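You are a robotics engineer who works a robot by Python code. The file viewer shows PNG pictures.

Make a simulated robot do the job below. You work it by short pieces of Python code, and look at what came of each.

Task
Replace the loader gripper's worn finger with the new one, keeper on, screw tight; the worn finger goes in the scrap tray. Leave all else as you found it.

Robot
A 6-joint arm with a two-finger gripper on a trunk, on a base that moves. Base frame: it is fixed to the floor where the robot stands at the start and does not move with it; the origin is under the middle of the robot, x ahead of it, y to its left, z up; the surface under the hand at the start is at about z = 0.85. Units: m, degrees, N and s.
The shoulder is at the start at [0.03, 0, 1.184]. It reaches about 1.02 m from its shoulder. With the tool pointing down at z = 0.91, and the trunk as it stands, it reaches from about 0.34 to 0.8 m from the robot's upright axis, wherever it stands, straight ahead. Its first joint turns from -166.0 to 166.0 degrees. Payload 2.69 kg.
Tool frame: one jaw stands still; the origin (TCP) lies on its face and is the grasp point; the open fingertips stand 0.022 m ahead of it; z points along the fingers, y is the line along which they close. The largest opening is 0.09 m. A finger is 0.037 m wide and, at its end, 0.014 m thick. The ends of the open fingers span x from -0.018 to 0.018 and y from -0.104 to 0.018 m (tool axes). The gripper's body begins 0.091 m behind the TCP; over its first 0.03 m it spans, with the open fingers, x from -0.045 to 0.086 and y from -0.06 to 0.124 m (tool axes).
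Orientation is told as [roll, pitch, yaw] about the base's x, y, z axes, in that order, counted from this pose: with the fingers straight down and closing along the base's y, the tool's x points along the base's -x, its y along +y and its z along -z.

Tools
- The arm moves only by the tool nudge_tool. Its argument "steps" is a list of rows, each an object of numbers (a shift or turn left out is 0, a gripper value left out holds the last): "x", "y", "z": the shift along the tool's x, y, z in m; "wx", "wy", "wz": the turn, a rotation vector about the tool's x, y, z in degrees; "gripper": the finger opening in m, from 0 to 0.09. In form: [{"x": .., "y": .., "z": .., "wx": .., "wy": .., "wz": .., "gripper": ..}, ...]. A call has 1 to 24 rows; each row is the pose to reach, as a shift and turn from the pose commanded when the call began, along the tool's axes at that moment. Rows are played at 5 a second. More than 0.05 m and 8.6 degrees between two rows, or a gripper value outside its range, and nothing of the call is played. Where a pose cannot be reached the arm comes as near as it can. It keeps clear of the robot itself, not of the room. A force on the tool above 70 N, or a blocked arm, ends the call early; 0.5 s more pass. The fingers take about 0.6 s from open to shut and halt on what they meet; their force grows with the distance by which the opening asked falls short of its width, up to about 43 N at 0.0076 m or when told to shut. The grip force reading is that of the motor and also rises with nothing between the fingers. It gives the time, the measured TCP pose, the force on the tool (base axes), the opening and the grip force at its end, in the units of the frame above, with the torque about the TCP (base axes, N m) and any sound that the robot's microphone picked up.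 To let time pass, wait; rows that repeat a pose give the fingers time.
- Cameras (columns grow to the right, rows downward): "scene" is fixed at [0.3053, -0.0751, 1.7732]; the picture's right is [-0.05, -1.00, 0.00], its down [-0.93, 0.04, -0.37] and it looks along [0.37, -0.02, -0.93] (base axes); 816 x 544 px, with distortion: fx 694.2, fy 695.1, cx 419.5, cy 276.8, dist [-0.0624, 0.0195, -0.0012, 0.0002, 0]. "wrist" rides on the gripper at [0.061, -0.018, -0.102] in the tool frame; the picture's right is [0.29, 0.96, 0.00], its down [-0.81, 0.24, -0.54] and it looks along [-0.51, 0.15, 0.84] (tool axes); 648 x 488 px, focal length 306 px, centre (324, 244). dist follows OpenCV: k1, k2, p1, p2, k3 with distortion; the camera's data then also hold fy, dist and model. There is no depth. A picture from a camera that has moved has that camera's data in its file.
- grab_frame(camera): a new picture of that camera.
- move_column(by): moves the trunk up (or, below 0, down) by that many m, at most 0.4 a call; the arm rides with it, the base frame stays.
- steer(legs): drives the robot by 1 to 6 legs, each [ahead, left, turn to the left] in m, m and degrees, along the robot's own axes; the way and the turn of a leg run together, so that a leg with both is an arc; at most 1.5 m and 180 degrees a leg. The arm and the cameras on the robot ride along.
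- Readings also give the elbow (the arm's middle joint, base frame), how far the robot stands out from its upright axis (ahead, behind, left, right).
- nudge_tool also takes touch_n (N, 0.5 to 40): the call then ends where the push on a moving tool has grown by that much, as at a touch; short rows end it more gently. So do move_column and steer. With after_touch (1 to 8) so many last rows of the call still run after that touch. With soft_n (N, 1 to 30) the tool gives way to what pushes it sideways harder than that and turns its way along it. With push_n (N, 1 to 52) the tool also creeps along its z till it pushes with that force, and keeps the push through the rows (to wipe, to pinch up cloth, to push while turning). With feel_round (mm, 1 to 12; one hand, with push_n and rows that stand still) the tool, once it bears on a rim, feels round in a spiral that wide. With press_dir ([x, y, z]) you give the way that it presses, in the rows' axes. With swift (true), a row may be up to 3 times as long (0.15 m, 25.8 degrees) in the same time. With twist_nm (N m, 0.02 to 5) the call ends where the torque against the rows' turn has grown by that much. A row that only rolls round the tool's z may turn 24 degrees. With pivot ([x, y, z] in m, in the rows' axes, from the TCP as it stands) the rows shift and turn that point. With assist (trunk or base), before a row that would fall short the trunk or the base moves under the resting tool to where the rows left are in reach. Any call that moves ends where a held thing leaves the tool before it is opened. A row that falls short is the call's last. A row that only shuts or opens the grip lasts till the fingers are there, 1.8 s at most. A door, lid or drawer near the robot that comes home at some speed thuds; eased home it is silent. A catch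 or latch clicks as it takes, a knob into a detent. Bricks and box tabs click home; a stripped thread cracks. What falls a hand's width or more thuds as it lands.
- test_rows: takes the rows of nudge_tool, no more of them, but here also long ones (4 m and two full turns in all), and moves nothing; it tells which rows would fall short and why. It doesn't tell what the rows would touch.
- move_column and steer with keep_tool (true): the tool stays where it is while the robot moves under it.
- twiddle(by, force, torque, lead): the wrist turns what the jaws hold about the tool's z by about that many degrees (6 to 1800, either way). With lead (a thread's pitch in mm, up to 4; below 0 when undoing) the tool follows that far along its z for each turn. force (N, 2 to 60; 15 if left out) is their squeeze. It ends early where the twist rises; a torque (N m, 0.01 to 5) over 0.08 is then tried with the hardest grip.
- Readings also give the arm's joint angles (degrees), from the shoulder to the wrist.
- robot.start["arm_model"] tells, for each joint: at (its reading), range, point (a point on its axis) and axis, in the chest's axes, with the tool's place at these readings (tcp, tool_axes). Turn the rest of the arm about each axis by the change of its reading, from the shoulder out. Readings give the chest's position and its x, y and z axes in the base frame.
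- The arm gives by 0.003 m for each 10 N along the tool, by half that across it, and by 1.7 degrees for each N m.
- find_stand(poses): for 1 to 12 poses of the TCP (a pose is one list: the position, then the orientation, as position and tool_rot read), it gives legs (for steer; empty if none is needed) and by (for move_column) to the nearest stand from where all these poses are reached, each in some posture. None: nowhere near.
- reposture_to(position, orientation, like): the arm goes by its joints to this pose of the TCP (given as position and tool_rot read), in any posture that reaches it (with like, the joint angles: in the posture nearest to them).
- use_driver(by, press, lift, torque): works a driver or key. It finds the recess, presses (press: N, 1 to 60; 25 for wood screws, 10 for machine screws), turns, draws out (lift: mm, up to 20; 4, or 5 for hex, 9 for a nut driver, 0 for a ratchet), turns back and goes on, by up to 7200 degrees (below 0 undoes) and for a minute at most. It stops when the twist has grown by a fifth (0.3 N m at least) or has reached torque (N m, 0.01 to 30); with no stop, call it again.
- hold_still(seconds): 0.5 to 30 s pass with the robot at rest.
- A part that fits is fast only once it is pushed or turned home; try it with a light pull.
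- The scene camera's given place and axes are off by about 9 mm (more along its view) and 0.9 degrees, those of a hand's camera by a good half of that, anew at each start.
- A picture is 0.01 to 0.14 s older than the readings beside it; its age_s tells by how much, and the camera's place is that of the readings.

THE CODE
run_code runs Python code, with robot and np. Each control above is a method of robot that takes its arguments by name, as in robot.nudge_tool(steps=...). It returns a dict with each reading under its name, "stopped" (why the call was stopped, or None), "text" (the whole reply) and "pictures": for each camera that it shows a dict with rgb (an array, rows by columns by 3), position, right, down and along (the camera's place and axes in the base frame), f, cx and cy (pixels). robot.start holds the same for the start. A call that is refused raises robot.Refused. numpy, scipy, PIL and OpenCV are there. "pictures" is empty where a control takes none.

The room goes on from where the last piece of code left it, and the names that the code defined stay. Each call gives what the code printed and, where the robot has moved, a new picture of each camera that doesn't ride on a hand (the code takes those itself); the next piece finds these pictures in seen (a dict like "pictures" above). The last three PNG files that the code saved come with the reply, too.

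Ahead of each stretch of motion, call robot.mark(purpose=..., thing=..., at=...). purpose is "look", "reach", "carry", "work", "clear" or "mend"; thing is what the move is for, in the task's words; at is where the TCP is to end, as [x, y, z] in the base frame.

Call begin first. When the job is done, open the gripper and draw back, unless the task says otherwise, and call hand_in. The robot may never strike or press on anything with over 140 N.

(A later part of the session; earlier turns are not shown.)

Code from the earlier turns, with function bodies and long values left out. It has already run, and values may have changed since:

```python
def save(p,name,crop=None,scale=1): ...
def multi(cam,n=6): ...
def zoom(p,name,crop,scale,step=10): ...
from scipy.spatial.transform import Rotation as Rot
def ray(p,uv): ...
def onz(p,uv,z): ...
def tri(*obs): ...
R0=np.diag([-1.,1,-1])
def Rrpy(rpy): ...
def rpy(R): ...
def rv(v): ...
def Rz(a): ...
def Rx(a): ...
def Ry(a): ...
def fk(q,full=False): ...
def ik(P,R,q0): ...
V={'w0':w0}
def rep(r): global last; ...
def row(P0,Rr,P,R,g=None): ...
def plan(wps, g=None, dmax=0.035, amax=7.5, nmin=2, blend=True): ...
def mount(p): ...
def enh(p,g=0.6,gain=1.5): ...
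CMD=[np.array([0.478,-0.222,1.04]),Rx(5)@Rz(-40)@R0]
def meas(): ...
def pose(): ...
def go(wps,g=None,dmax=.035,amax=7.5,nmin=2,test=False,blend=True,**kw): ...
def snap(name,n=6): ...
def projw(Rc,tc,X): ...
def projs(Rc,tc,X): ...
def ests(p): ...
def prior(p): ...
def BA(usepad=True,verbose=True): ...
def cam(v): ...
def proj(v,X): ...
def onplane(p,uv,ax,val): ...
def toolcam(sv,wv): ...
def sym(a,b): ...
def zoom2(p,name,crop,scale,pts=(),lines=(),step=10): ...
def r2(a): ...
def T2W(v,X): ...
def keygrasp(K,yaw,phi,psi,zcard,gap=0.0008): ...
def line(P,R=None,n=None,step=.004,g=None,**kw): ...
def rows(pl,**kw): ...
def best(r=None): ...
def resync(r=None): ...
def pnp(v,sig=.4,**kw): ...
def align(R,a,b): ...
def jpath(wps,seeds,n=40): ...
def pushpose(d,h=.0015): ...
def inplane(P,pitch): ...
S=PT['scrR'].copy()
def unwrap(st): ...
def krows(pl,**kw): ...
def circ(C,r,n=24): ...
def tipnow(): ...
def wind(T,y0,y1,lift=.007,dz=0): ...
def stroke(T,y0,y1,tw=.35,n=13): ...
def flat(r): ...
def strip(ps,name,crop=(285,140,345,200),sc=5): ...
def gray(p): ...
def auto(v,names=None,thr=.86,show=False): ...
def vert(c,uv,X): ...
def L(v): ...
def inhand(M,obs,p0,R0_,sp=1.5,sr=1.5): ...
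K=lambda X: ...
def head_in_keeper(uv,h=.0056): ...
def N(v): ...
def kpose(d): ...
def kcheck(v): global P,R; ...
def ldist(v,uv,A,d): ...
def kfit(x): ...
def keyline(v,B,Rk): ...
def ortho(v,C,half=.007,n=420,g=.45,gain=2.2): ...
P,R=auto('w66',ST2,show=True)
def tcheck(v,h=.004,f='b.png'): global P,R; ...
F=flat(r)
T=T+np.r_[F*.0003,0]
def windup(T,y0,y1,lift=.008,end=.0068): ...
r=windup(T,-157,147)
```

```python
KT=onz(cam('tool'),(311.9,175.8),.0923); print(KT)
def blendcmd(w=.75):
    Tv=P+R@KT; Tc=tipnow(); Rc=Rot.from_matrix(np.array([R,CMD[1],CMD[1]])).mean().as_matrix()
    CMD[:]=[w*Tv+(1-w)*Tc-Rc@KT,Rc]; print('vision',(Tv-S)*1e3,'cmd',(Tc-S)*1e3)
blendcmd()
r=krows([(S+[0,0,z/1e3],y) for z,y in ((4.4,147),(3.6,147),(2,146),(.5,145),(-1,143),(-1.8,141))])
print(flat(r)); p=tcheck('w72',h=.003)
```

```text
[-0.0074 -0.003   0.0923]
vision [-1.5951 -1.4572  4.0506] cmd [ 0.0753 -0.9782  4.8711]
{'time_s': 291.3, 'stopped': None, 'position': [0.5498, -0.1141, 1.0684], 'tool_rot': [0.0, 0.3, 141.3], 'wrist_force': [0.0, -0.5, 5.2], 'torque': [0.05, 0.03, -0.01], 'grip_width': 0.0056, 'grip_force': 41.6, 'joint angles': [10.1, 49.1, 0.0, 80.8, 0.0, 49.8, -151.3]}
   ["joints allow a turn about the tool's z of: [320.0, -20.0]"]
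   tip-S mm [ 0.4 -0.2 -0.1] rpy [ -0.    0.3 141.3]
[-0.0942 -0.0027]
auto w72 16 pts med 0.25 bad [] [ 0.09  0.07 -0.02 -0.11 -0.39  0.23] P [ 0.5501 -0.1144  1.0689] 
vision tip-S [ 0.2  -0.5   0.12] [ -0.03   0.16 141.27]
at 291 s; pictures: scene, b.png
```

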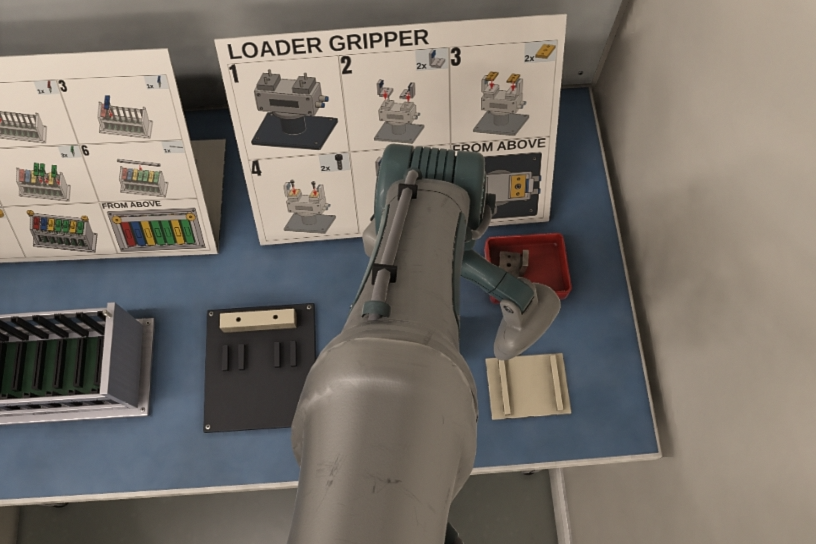

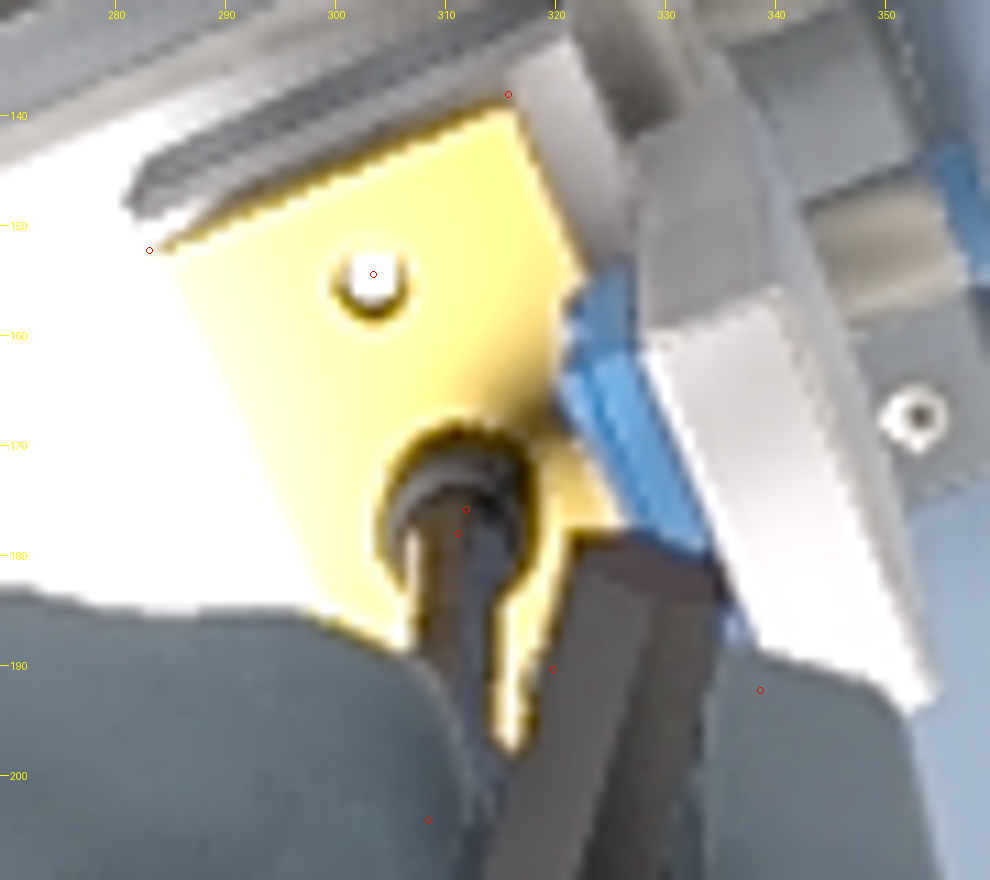

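```python
T=tipnow()
r=stroke(T,141,-161,tw=.3,n=13)
F=flat(r); print(F); p=tcheck('w73',h=.003,f='a.png')
if not r['stopped']:
    T=tipnow()+np.r_[F*.0002,0]
    r=windup(T,-161,143,lift=.0085,end=.0073)
    p=tcheck('w74',h=.003); print('cmd tip',(tipnow()-S)*1e3)
```

```text
{'time_s': 294.3, 'stopped': None, 'position': [0.5547, -0.1075, 1.0684], 'tool_rot': [-0.3, 0.0, -160.8], 'wrist_force': [0.9, -0.6, 4.7], 'torque': [-0.03, -0.02, 0.03], 'grip_width': 0.0056, 'grip_force': 41.5, 'joint angles': [9.6, 49.6, 0.0, 79.8, 0.4, 50.5, 151.0]}
   ["joints allow a turn about the tool's z of: [20.0, -320.0]"]
   tip-S mm [ 0.9  0.6 -1.1] rpy [  -0.3    0.  -160.8]
[ 0.7003 -0.4271]
auto w73 7 pts med 0.25 bad [] [ 0.05  0.06 -0.02 -0.27 -0.54  0.57] P [ 0.555  -0.1077  1.0683] 
vision tip-S [ 0.54  0.14 -0.48] [  -0.32   -0.01 -160.81]
{'time_s': 297.9, 'stopped': None, 'position': [0.5496, -0.1126, 1.0742], 'tool_rot': [-0.3, -0.1, 142.8], 'wrist_force': [0.4, -0.4, 0.7], 'torque': [0.05, 0.0, 0.01], 'grip_width': 0.0056, 'grip_force': 41.0, 'joint angles': [10.1, 48.7, 0.0, 80.5, 0.2, 50.5, -153.0]}
   ["joints allow a turn about the tool's z of: [320.0, -20.0]"]
   tip-S mm [0.3 1.5 4.9] rpy [ -0.2  -0.1 142.8]
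auto w74 17 pts med 0.20 bad [] [-0.01 -0.   -0.03  0.23 -1.39  0.47] P [ 0.5507 -0.1141  1.0741] 
vision tip-S [0.49 0.09 5.34] [ -0.21  -0.07 142.79]
cmd tip [ 0.1401 -0.0854  4.6611]
at 298 s; pictures: scene, a.png, b.png
```

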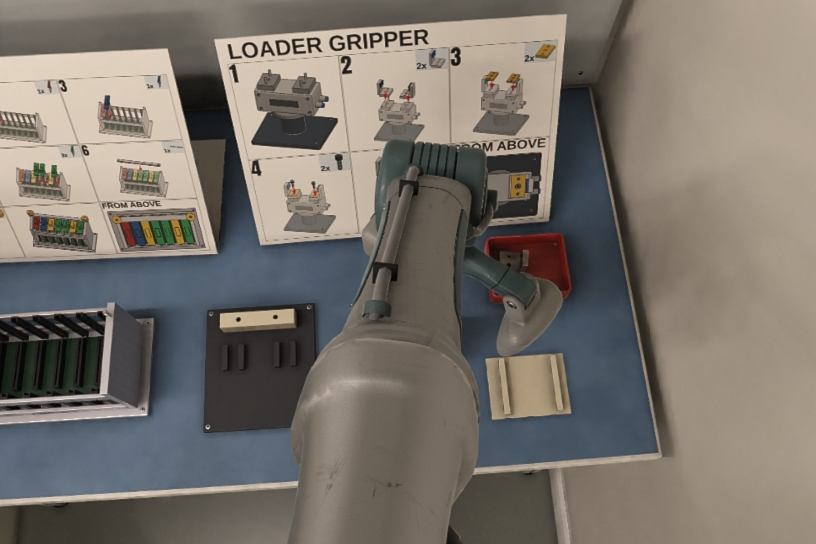

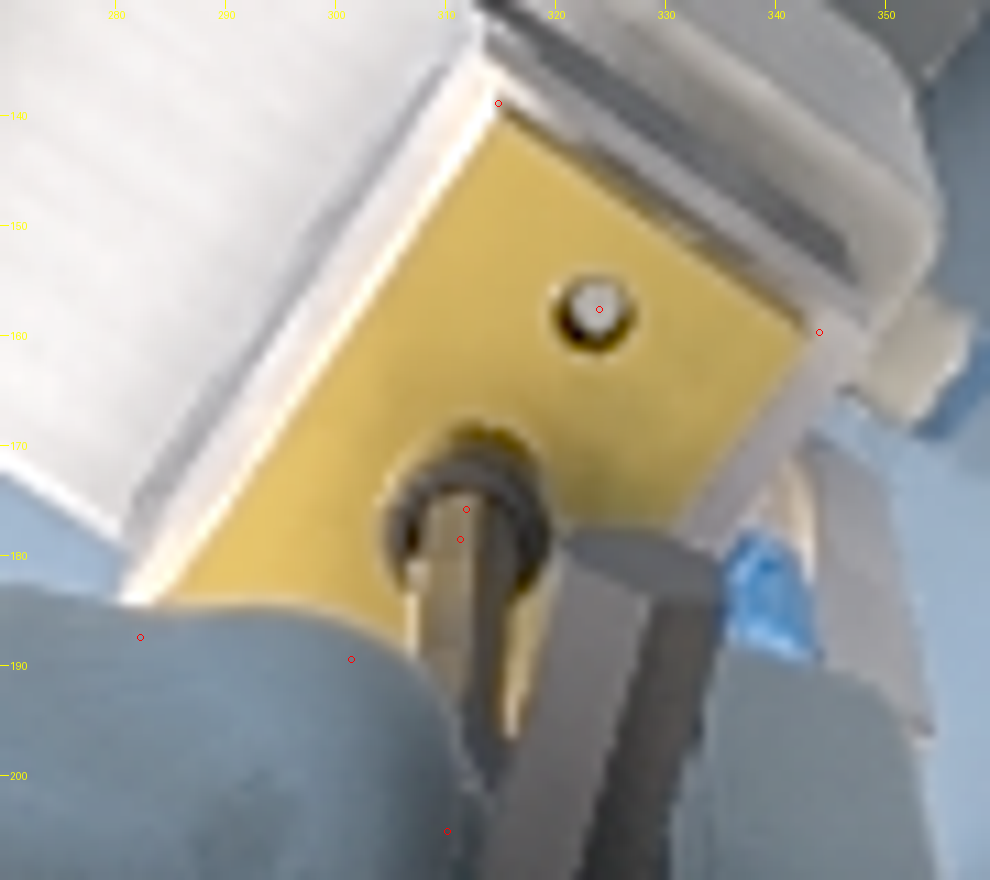

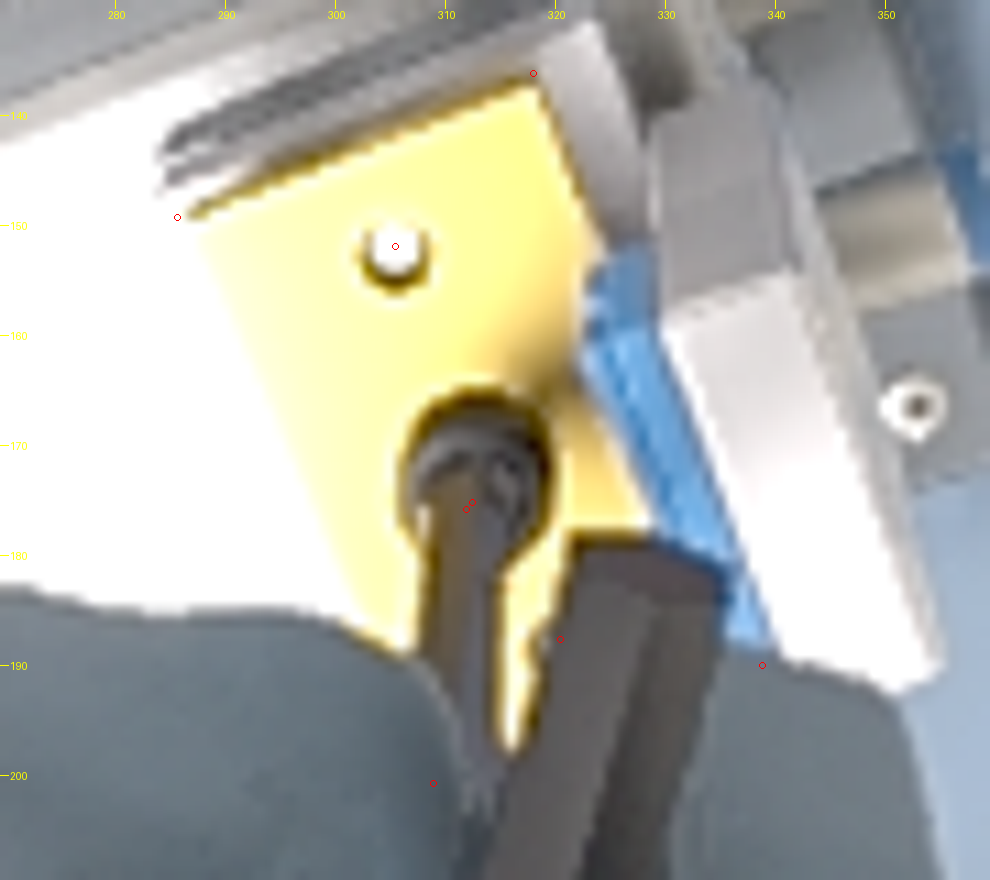

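```python
def setin(y,zc):
    blendcmd(.6)
    r=krows([(S+[0,0,(zc+z)/1e3],y+dy) for z,dy in ((4.2,0),(2.2,-1),(.5,-2),(-1,-4),(-1.7,-6))])
    b=best(); z=((b[0]+b[1]@KT-S)*1e3)[2]; print('in? z',z,'F',r['wrist_force'],flat(r))
    return r,(z<zc+.9 and r['wrist_force'][2]<9)
r,ok=setin(143,-.8)
if ok:
    T=tipnow()+np.r_[flat(r)*.0002,0]
    r=stroke(T,137,-165,tw=.3,n=13)
    F=flat(r); print(F); p=tcheck('w75',h=.002,f='a.png')
    if not r['stopped']:
        T=tipnow()+np.r_[F*.0002,0]
        r=windup(T,-165,139,lift=.0085,end=.0073)
        p=tcheck('w76',h=.002); print('cmd tip',(tipnow()-S)*1e3)
else: p=tcheck('w75',h=.002)
```

```text
vision [0.4851 0.0917 5.3409] cmd [ 0.1401 -0.0854  4.6611]
{'time_s': 299.2, 'stopped': None, 'position': [0.5496, -0.1133, 1.0678], 'tool_rot': [0.1, -0.1, 137.1], 'wrist_force': [-0.3, 0.0, 5.1], 'torque': [-0.04, -0.03, 0.02], 'grip_width': 0.0056, 'grip_force': 41.4, 'joint angles': [10.0, 49.3, 0.0, 80.5, -0.1, 50.2, -147.0]}
   ["joints allow a turn about the tool's z of: [320.0, -20.0]"]
   tip-S mm [ 0.2  1.  -0.8] rpy [  0.1  -0.1 137.1]
in? z -0.802797486192941 F [-0.3, 0.0, 5.1] [ 0.3187 -0.6268]
{'time_s': 302.1, 'stopped': None, 'position': [0.5539, -0.1083, 1.0663], 'tool_rot': [0.0, 0.1, -164.7], 'wrist_force': [1.1, 0.3, 5.1], 'torque': [0.02, -0.02, -0.02], 'grip_width': 0.0056, 'grip_force': 41.3, 'joint angles': [9.5, 49.5, 0.0, 80.1, 0.0, 50.0, 155.3]}
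   ["joints allow a turn about the tool's z of: [10.0, -320.0]"]
   tip-S mm [-0.   0.5 -1.9] rpy [   0.1    0.1 -164.7]
[0.7618 0.1959]
auto w75 9 pts med 0.18 bad [] [ 0.   -0.03  0.02  0.58 -0.35  0.2 ] P [ 0.5547 -0.1077  1.0671] 
vision tip-S [ 0.62  0.11 -1.72] [   0.08    0.1  -164.7 ]
{'time_s': 305.7, 'stopped': None, 'position': [0.5496, -0.1141, 1.0713], 'tool_rot': [-0.2, -0.2, 139.0], 'wrist_force': [-0.1, -0.7, -0.3], 'torque': [0.01, -0.01, 0.01], 'grip_width': 0.0056, 'grip_force': 41.3, 'joint angles': [10.1, 48.8, 0.0, 80.7, 0.2, 50.3, -149.3]}
   ["joints allow a turn about the tool's z of: [320.0, -20.0]"]
   tip-S mm [0.8 1.5 3.1] rpy [ -0.1  -0.2 138.9]
auto w76 18 pts med 0.19 bad [] [-0.02  0.11  0.06 -0.14 -1.07  0.3 ] P [ 0.5506 -0.1141  1.0721] 
vision tip-S [0.49 0.36 3.37] [ -0.03  -0.26 139.  ]
cmd tip [ 0.2161 -0.0862  3.9611]
at 306 s; pictures: scene, a.png, b.png
```

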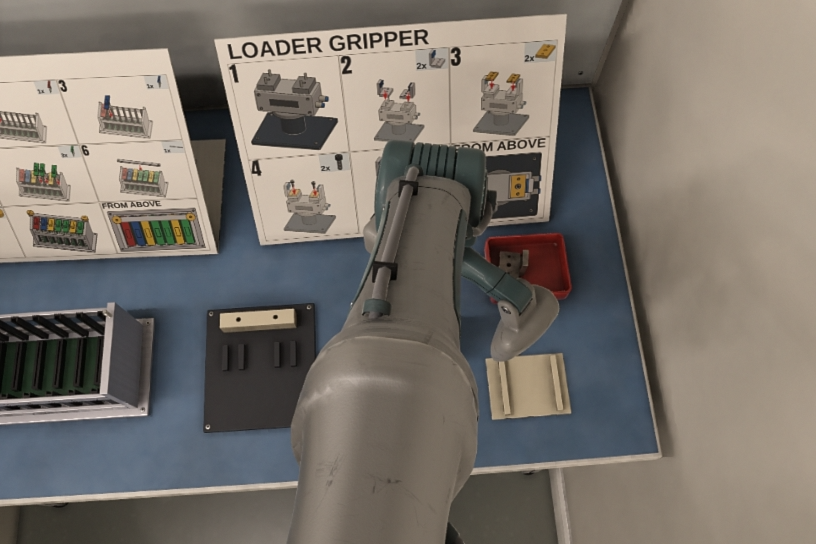

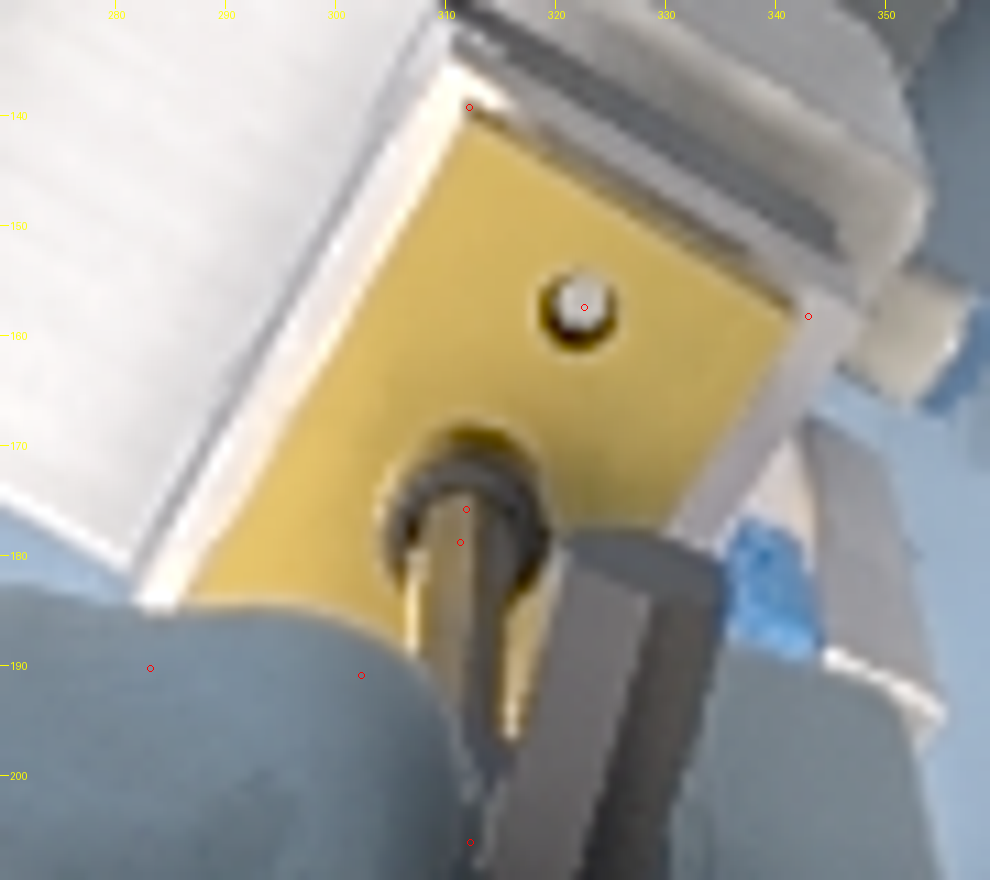

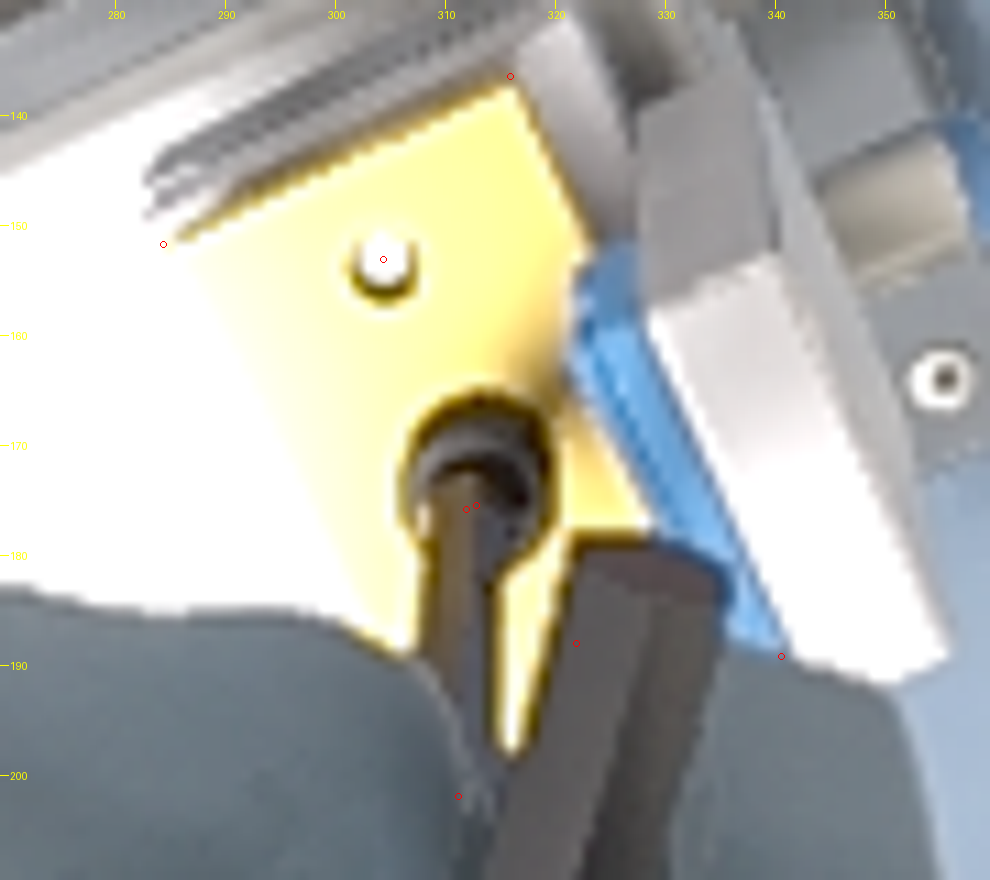

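```python
r,ok=setin(139,-1.65)
if ok:
    T=tipnow()+np.r_[flat(r)*.0002,0]
    ys=133-np.cumsum(np.linspace(22,8.2,20)); print(ys.round())
    r=krows([(T+[0,0,(y-133)/360e3],y) for y in ys],swift=True,twist_nm=.2)
    F=flat(r); print(F); p=tcheck('w77',h=.001,f='a.png')
else: p=tcheck('w77',h=.001)
```

```text
vision [0.4918 0.3555 3.373 ] cmd [ 0.2161 -0.0862  3.9611]
{'time_s': 307.1, 'stopped': None, 'position': [0.5489, -0.114, 1.0678], 'tool_rot': [0.0, 0.1, 133.1], 'wrist_force': [0.6, -1.7, 6.7], 'torque': [-0.02, 0.15, -0.01], 'grip_width': 0.0056, 'grip_force': 41.8, 'joint angles': [10.1, 49.3, 0.0, 80.7, 0.0, 49.9, -143.2]}
   ["joints allow a turn about the tool's z of: [310.0, -30.0]"]
   tip-S mm [ 0.9  0.1 -1.6] rpy [  0.1   0.  133.2]
in? z -1.648824865757459 F [0.6, -1.7, 6.7] [-0.9183 -0.9898]
[ 111.   90.   69.   49.   30.   12.   -6.  -23.  -39.  -54.  -69.  -83.  -96. -109. -121. -132. -142. -152. -161. -169.]
{'time_s': 311.4, 'stopped': None, 'position': [0.5532, -0.1086, 1.066], 'tool_rot': [-0.2, 0.3, -168.7], 'wrist_force': [1.7, -0.3, 3.0], 'torque': [-0.03, -0.09, -0.01], 'grip_width': 0.0056, 'grip_force': 41.6, 'joint angles': [9.7, 49.4, 0.0, 80.4, 0.4, 49.6, 158.8]}
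   ["joints allow a turn about the tool's z of: [10.0, -330.0]"]
   tip-S mm [ 0.8  0.4 -3.1] rpy [  -0.2    0.4 -168.7]
[ 1.3385 -0.3656]
auto w77 8 pts med 0.21 bad [] [ 0.   -0.04  0.18  0.03 -0.17  0.76] P [ 0.5544 -0.1086  1.0665] 
vision tip-S [ 0.9   0.22 -2.34] [  -0.15    0.41 -168.48]
at 311 s; pictures: scene, a.png
```

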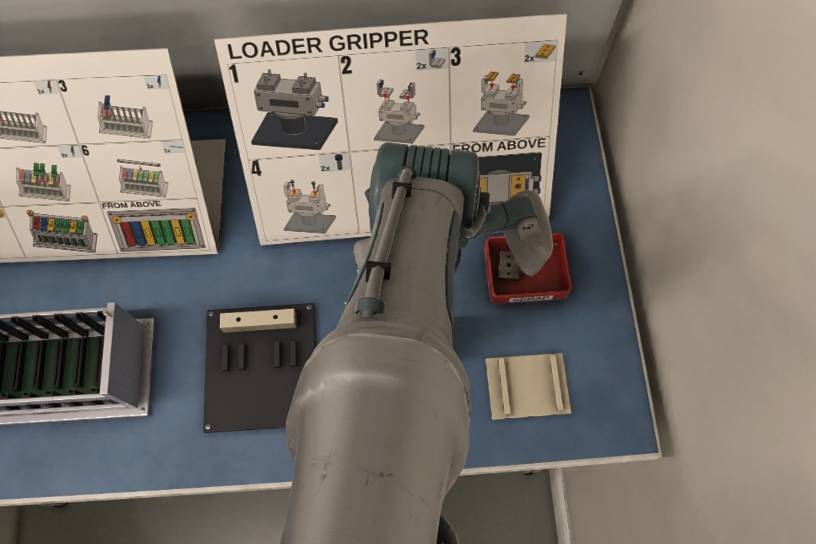

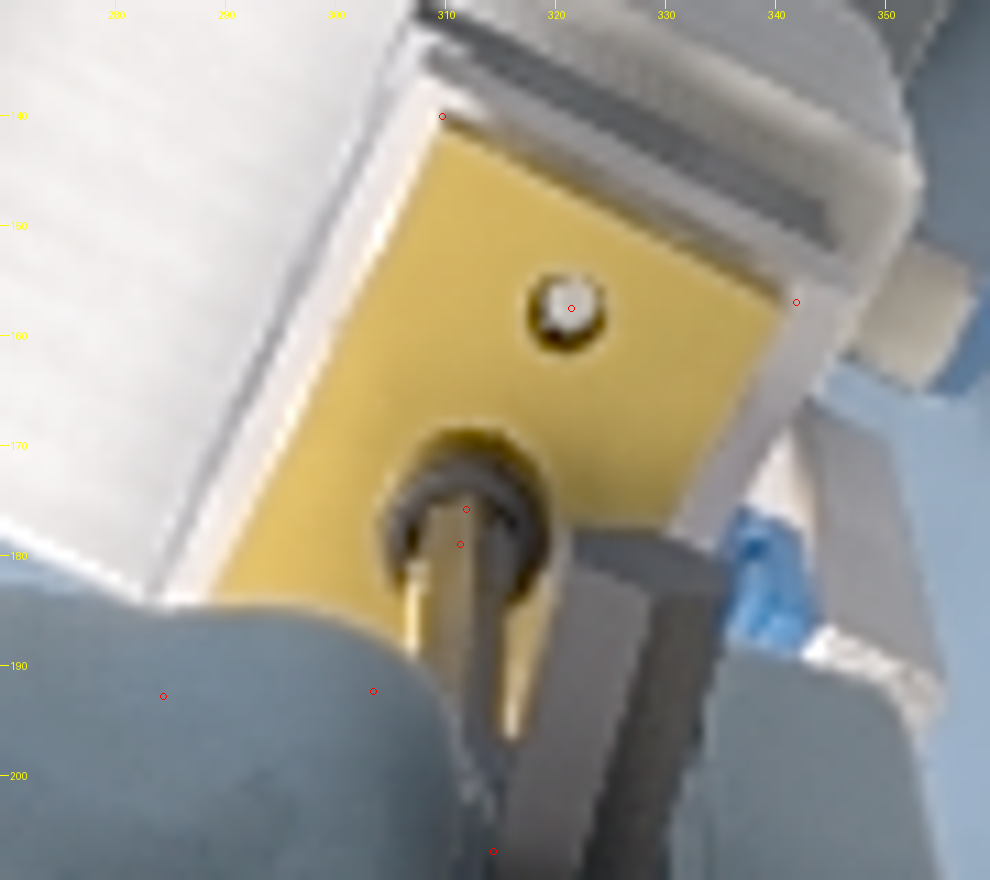

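```python
T=tipnow()+np.r_[F*.0002,0]
r=windup(T,-169,135,lift=.0085,end=.0073)
p=tcheck('w78',h=.0005); print('cmd tip',(tipnow()-S)*1e3)
r,ok=setin(135,-2.5)
if ok:
    T=tipnow()+np.r_[flat(r)*.0002,0]
    ys=129-8*np.arange(1,25)
    r=krows([(T+[0,0,(y-129)/360e3],y) for y in ys],twist_nm=.2)
    F=flat(r); print(F); p=tcheck('w79',h=.000,f='a.png')
else: p=tcheck('w79',h=.000)
```

```text
{'time_s': 315.0, 'stopped': None, 'position': [0.5493, -0.1139, 1.0706], 'tool_rot': [0.0, 0.2, 134.8], 'wrist_force': [0.0, 1.3, 0.6], 'torque': [0.03, 0.02, 0.01], 'grip_width': 0.0056, 'grip_force': 41.0, 'joint angles': [10.1, 48.7, 0.0, 81.1, -0.1, 50.0, -144.8]}
   ["joints allow a turn about the tool's z of: [310.0, -20.0]"]
   tip-S mm [0.9 0.3 2. ] rpy [  0.    0.2 134.8]
auto w78 17 pts med 0.15 bad [] [-0.01  0.16 -0.   -0.69 -0.28  0.36] P [ 0.5493 -0.1141  1.0712] 
vision tip-S [-0.1   0.01  2.4 ] [  0.14   0.08 134.78]
cmd tip [ 0.0841 -0.2711  3.1111]
vision [-0.098   0.0093  2.3989] cmd [ 0.0841 -0.2711  3.1111]
{'time_s': 316.4, 'stopped': None, 'position': [0.5484, -0.113, 1.0697], 'tool_rot': [0.0, 0.1, 129.3], 'wrist_force': [-0.3, -0.6, 9.4], 'torque': [0.03, 0.03, -0.04], 'grip_width': 0.0056, 'grip_force': 41.5, 'joint angles': [10.1, 49.0, 0.0, 80.9, -0.1, 49.9, -139.1]}
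   ["joints allow a turn about the tool's z of: [310.0, -30.0]"]
   tip-S mm [0.8 1.4 1. ] rpy [  0.    0.1 129.2]
in? z 0.9877746079708372 F [-0.3, -0.6, 9.4] [-0.1456 -0.4835]
auto w79 16 pts med 0.12 bad [] [-0.02  0.1  -0.04 -0.82 -1.04  0.04] P [ 0.5485 -0.1141  1.0698] 
vision tip-S [-0.16  0.35  1.03] [  0.09   0.08 129.2 ]
at 316 s; pictures: scene, b.png
```

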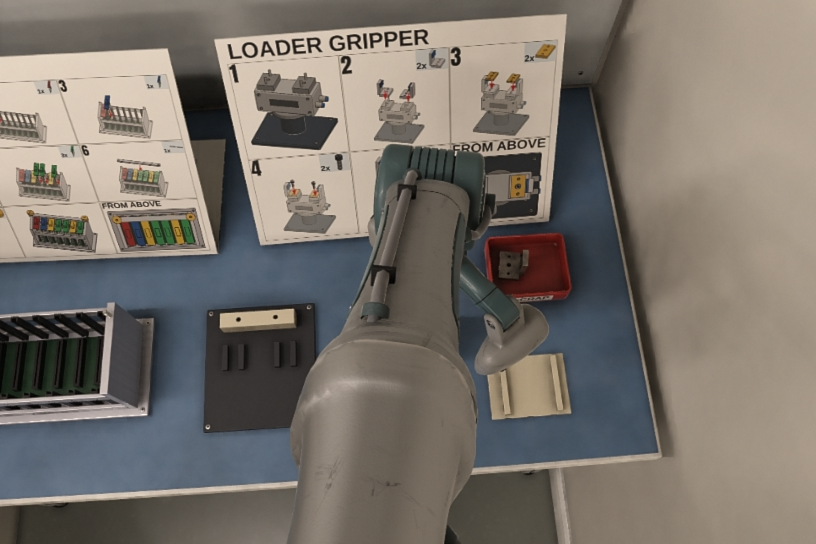

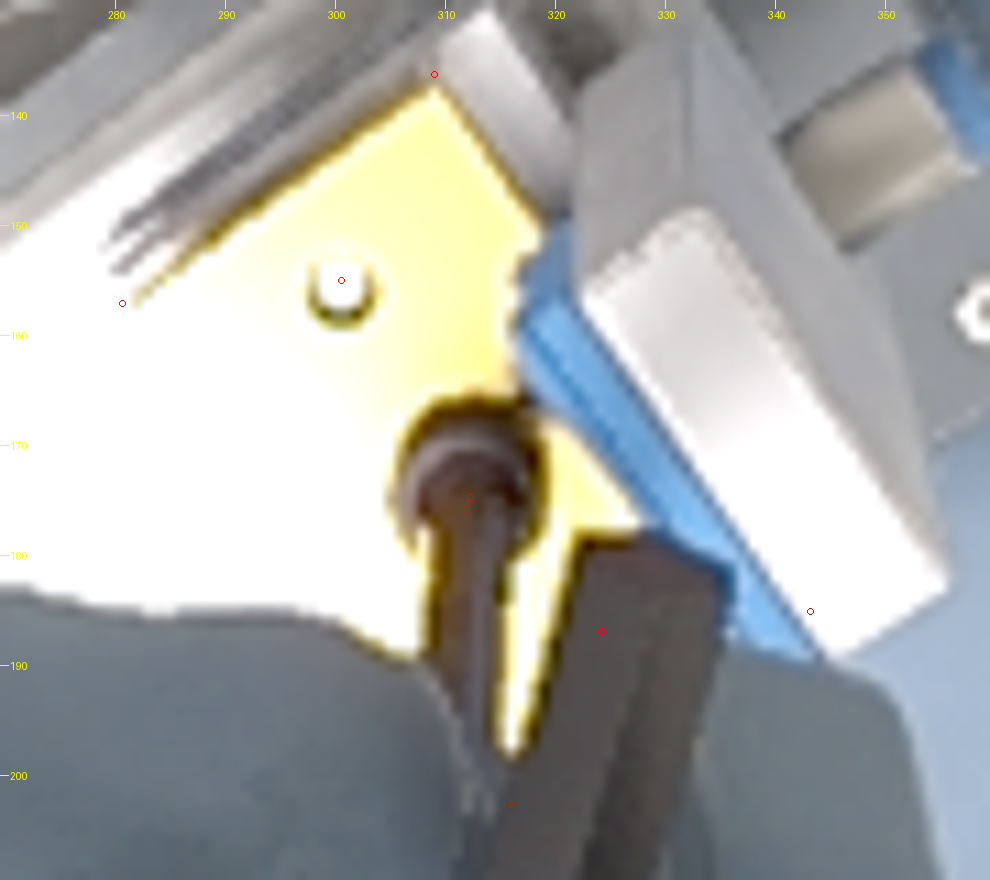

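```python
T=tipnow()+[0,-.0002,.0007]; print((T-S)*1e3)
ys=129-6*np.arange(1,12)
r=krows([(T,y) for y in ys],twist_nm=.2)
F=flat(r); print(F); p=tcheck('w80',h=.001,f='a.png')
```

```text
[ 0.  -0.2 -3.5]
{'time_s': 319.0, 'stopped': None, 'position': [0.5399, -0.1123, 1.0695], 'tool_rot': [-0.4, -0.3, 63.1], 'wrist_force': [1.1, 0.2, 9.0], 'torque': [0.04, -0.09, -0.01], 'grip_width': 0.0056, 'grip_force': 41.5, 'joint angles': [10.2, 47.7, 0.0, 83.6, 0.4, 48.1, -73.6]}
   ["joints allow a turn about the tool's z of: [240.0, -100.0]"]
   tip-S mm [0.7 0.2 0.6] rpy [-0.4 -0.4 63.1]
[ 0.5043 -0.0205]
auto w80 5 pts med 0.12 bad [] [ 0.03  0.05 -0.02 -0.54  0.21  0.18] P [ 0.5395 -0.112   1.0695] 
vision tip-S [0.04 0.48 0.8 ] [-0.33 -0.37 63.12]
at 319 s; pictures: scene, a.png
```

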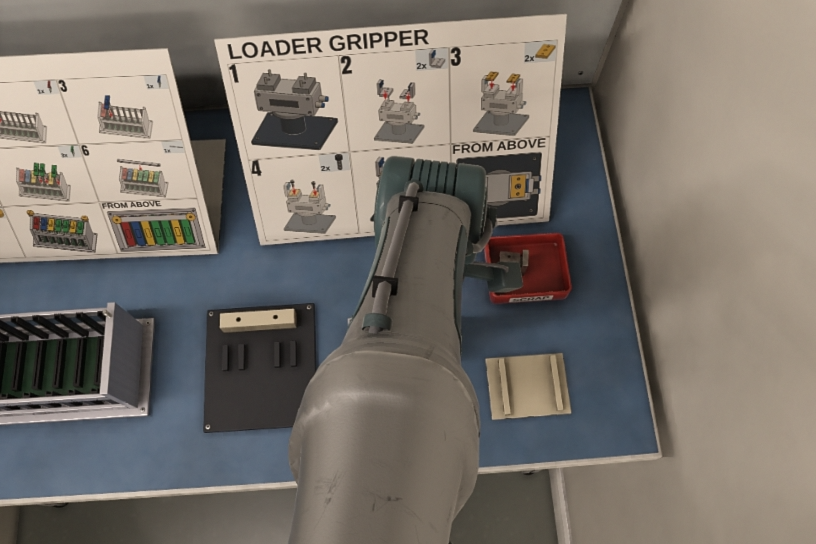

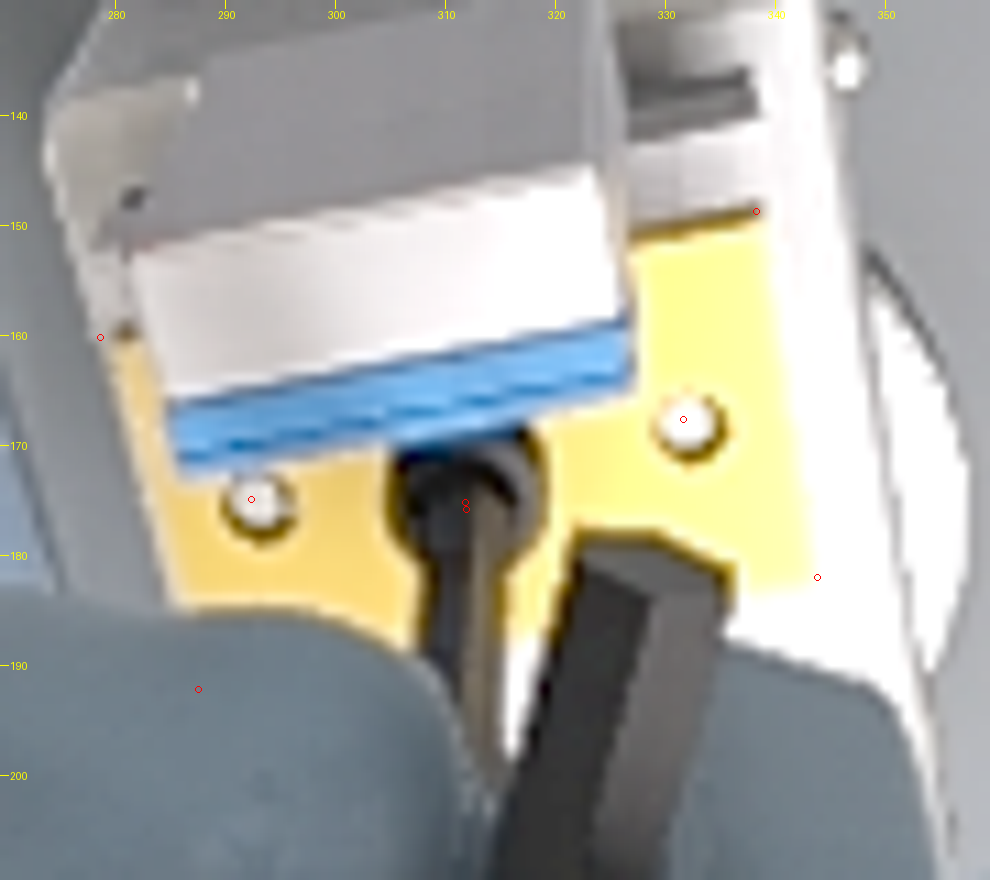

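```python
T=tipnow(); ex_=(Rz(63)@R0)[:,0]
r=krows([(T+[0,0,.003],63),(T+[0,0,.0058],63),(T+[0,0,.0058]+ex_*.0005,63)])
p=tcheck('w81',h=.0008,f='a.png')
zoom2(enh(p,.45,2),'b.png',(295,160,330,195),26,pts=[proj('tool',KT)[0],proj('w81',S+[0,0,.0008])[0]],step=5)
zoom2(enh(V['w78'],.45,2),'c.png',(295,160,330,195),26,pts=[proj('tool',KT)[0],proj('w78',S+[0,0,.001])[0]],step=5)
```

```text
{'time_s': 319.7, 'stopped': None, 'position': [0.5386, -0.1122, 1.0705], 'tool_rot': [0.0, -0.2, 63.0], 'wrist_force': [0.3, 0.1, 0.1], 'torque': [0.0, -0.02, 0.02], 'grip_width': 0.0056, 'grip_force': 41.4, 'joint angles': [10.2, 47.4, 0.0, 83.6, 0.3, 48.5, -73.5]}
   ["joints allow a turn about the tool's z of: [240.0, -100.0]"]
   tip-S mm [-0.8 -0.2  1.6] rpy [-0.  -0.2 63.1]
auto w81 6 pts med 0.11 bad [] [ 0.05  0.    0.16 -0.47  0.35  1.07] P [ 0.5387 -0.1124  1.0714] 
vision tip-S [-1.33  0.23  2.68] [-0.01 -0.27 63.24]
at 320 s; pictures: scene, a.png, b.png, c.png
```

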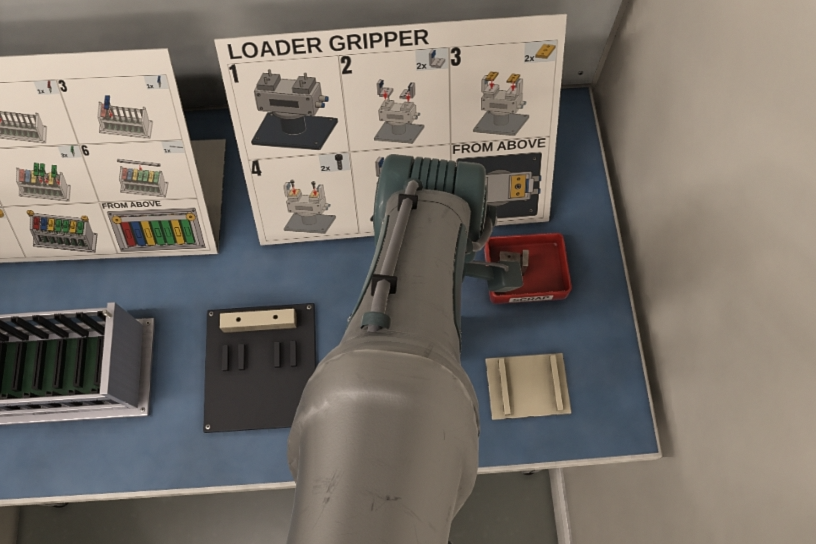

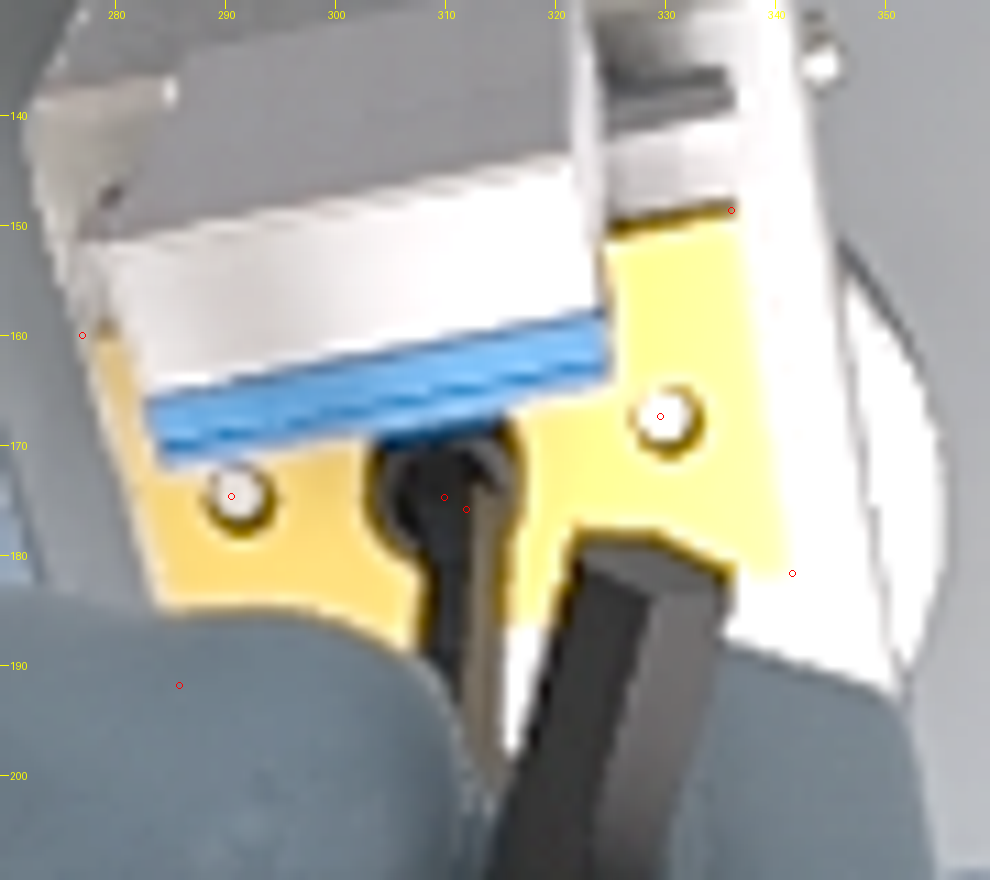

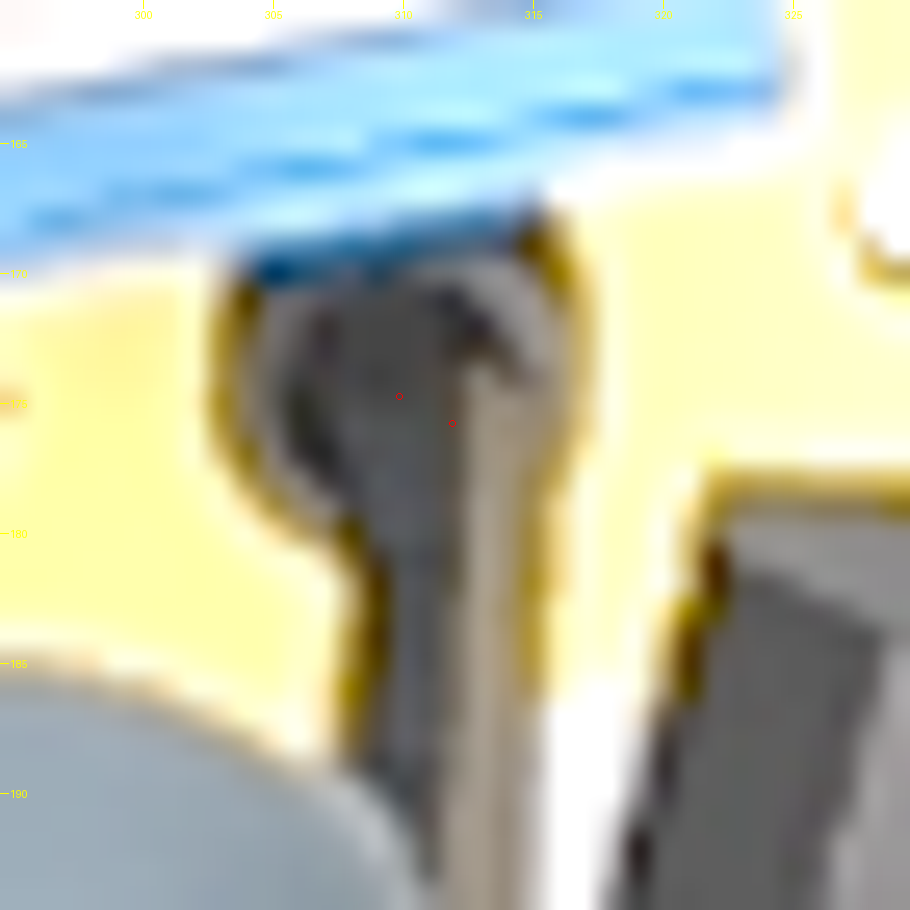

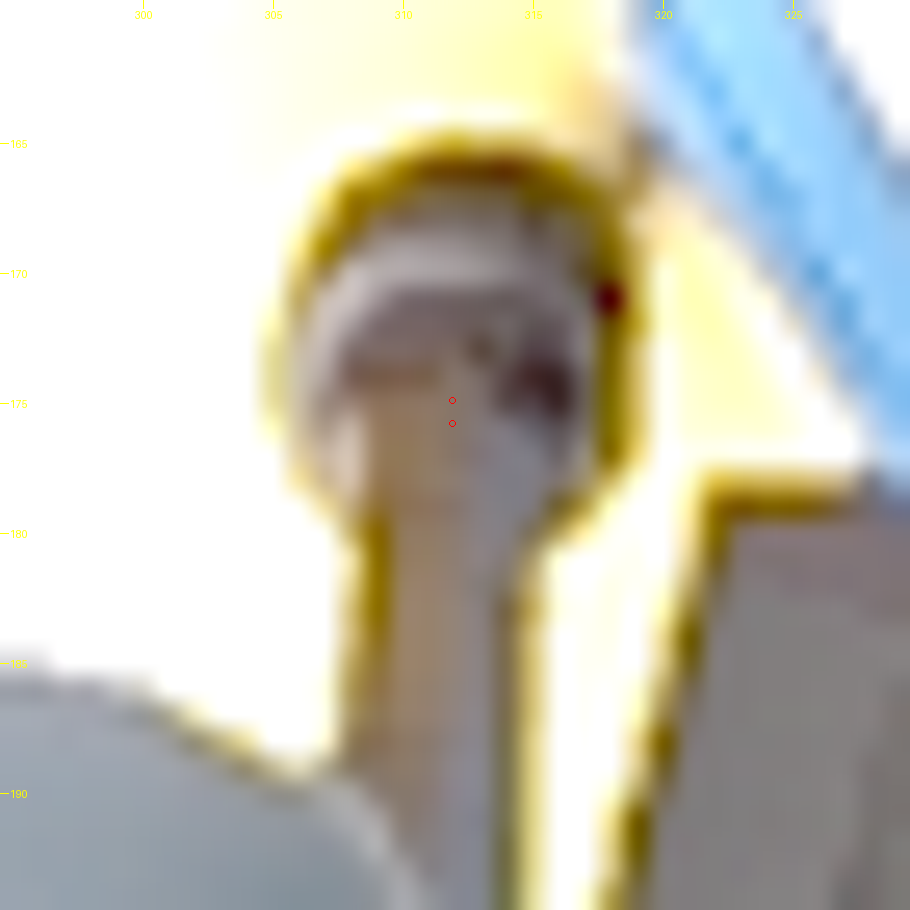

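```python
KT=onz(cam('tool'),(311.7,176.9),.0923); print(KT)
blendcmd(.75); zc=-2.7; y=63
r=krows([(S+[0,0,(zc+z)/1e3],y+dy) for z,dy in ((4.8,1),(4.2,1),(2.6,0),(1,-1),(-.5,-3),(-1.7,-5))])
print(flat(r)); p=tcheck('w82',h=.0008,f='a.png')
```

```text
[-0.0082 -0.003   0.0923]
vision [-1.0617  0.9178  2.6801] cmd [0.0406 0.0406 2.3   ]
{'time_s': 321.2, 'stopped': None, 'position': [0.5398, -0.1123, 1.0653], 'tool_rot': [-0.5, 0.0, 58.2], 'wrist_force': [1.5, 0.6, 3.3], 'torque': [-0.01, -0.07, -0.03], 'grip_width': 0.0056, 'grip_force': 41.2, 'joint angles': [10.0, 47.8, 0.0, 83.9, -0.2, 47.7, -68.1]}
   ["joints allow a turn about the tool's z of: [240.0, -100.0]"]
   tip-S mm [ 1.2 -0.2 -3.2] rpy [-0.4  0.  58.2]
[ 0.7425 -0.0645]
auto w82 5 pts med 0.12 bad [] [ 0.03  0.03  0.04 -1.5   0.08  0.62] P [ 0.5386 -0.1121  1.0662] 
vision tip-S [-0.33 -0.09 -2.54] [-0.37  0.01 58.25]
at 321 s; pictures: scene, a.png
```

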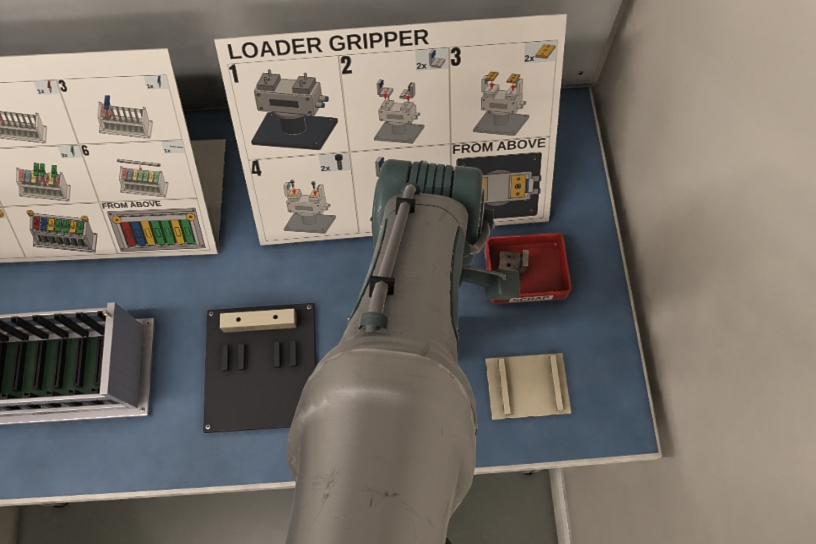

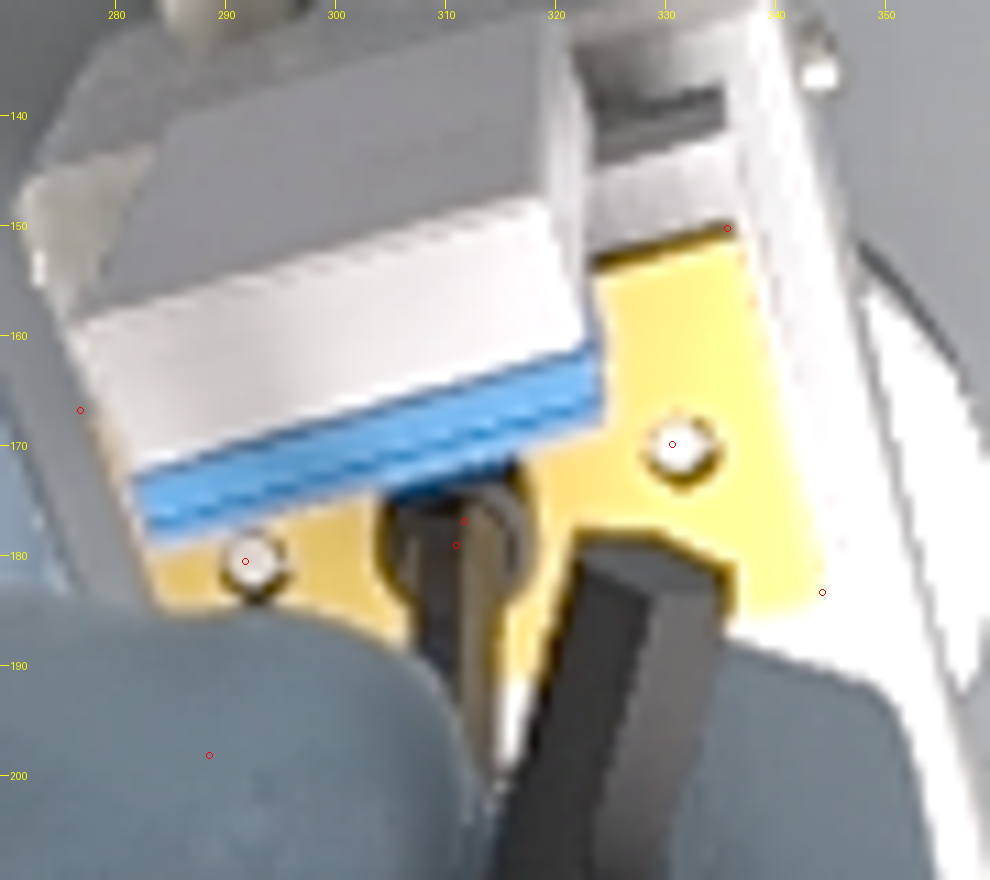

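```python
T=tipnow()+np.r_[flat(r)*.0002,-.001]
ys=58-8*np.arange(1,25)
r=krows([(T+[0,0,(y-58)/360e3],y) for y in ys],twist_nm=.2)
F=flat(r); print(F); p=tcheck('w83',h=.000,f='a.png')
```

```text
{'time_s': 326.3, 'stopped': 'stopped in row 22: the torque grew by the amount asked; the commanded pose is now the measured one', 'position': [0.5515, -0.1003, 1.0651], 'tool_rot': [-0.4, 0.0, -106.1], 'wrist_force': [-1.2, -0.1, 1.4], 'torque': [-0.07, 0.04, 0.05], 'grip_width': 0.0056, 'grip_force': 41.0, 'joint angles': [8.9, 49.6, 0.0, 80.2, -0.1, 50.4, 97.3]}
   ["joints allow a turn about the tool's z of: [70.0, -270.0]", 'stopped in row 22: the torque grew by the amount asked; the commanded pose is now the measured one']
   tip-S mm [ 0.4  0.3 -3.3] rpy [  -0.4    0.  -106.1]
[-0.5599 -0.5159]
auto w83 3 pts med 0.19 bad [] [-0.02 -0.06  0.06  0.67 -0.36 -0.35] P [ 0.5531 -0.1002  1.0651] 
vision tip-S [ 1.18 -0.06 -3.69] [  -0.35    0.03 -106.03]
at 326 s; pictures: scene, a.png
```

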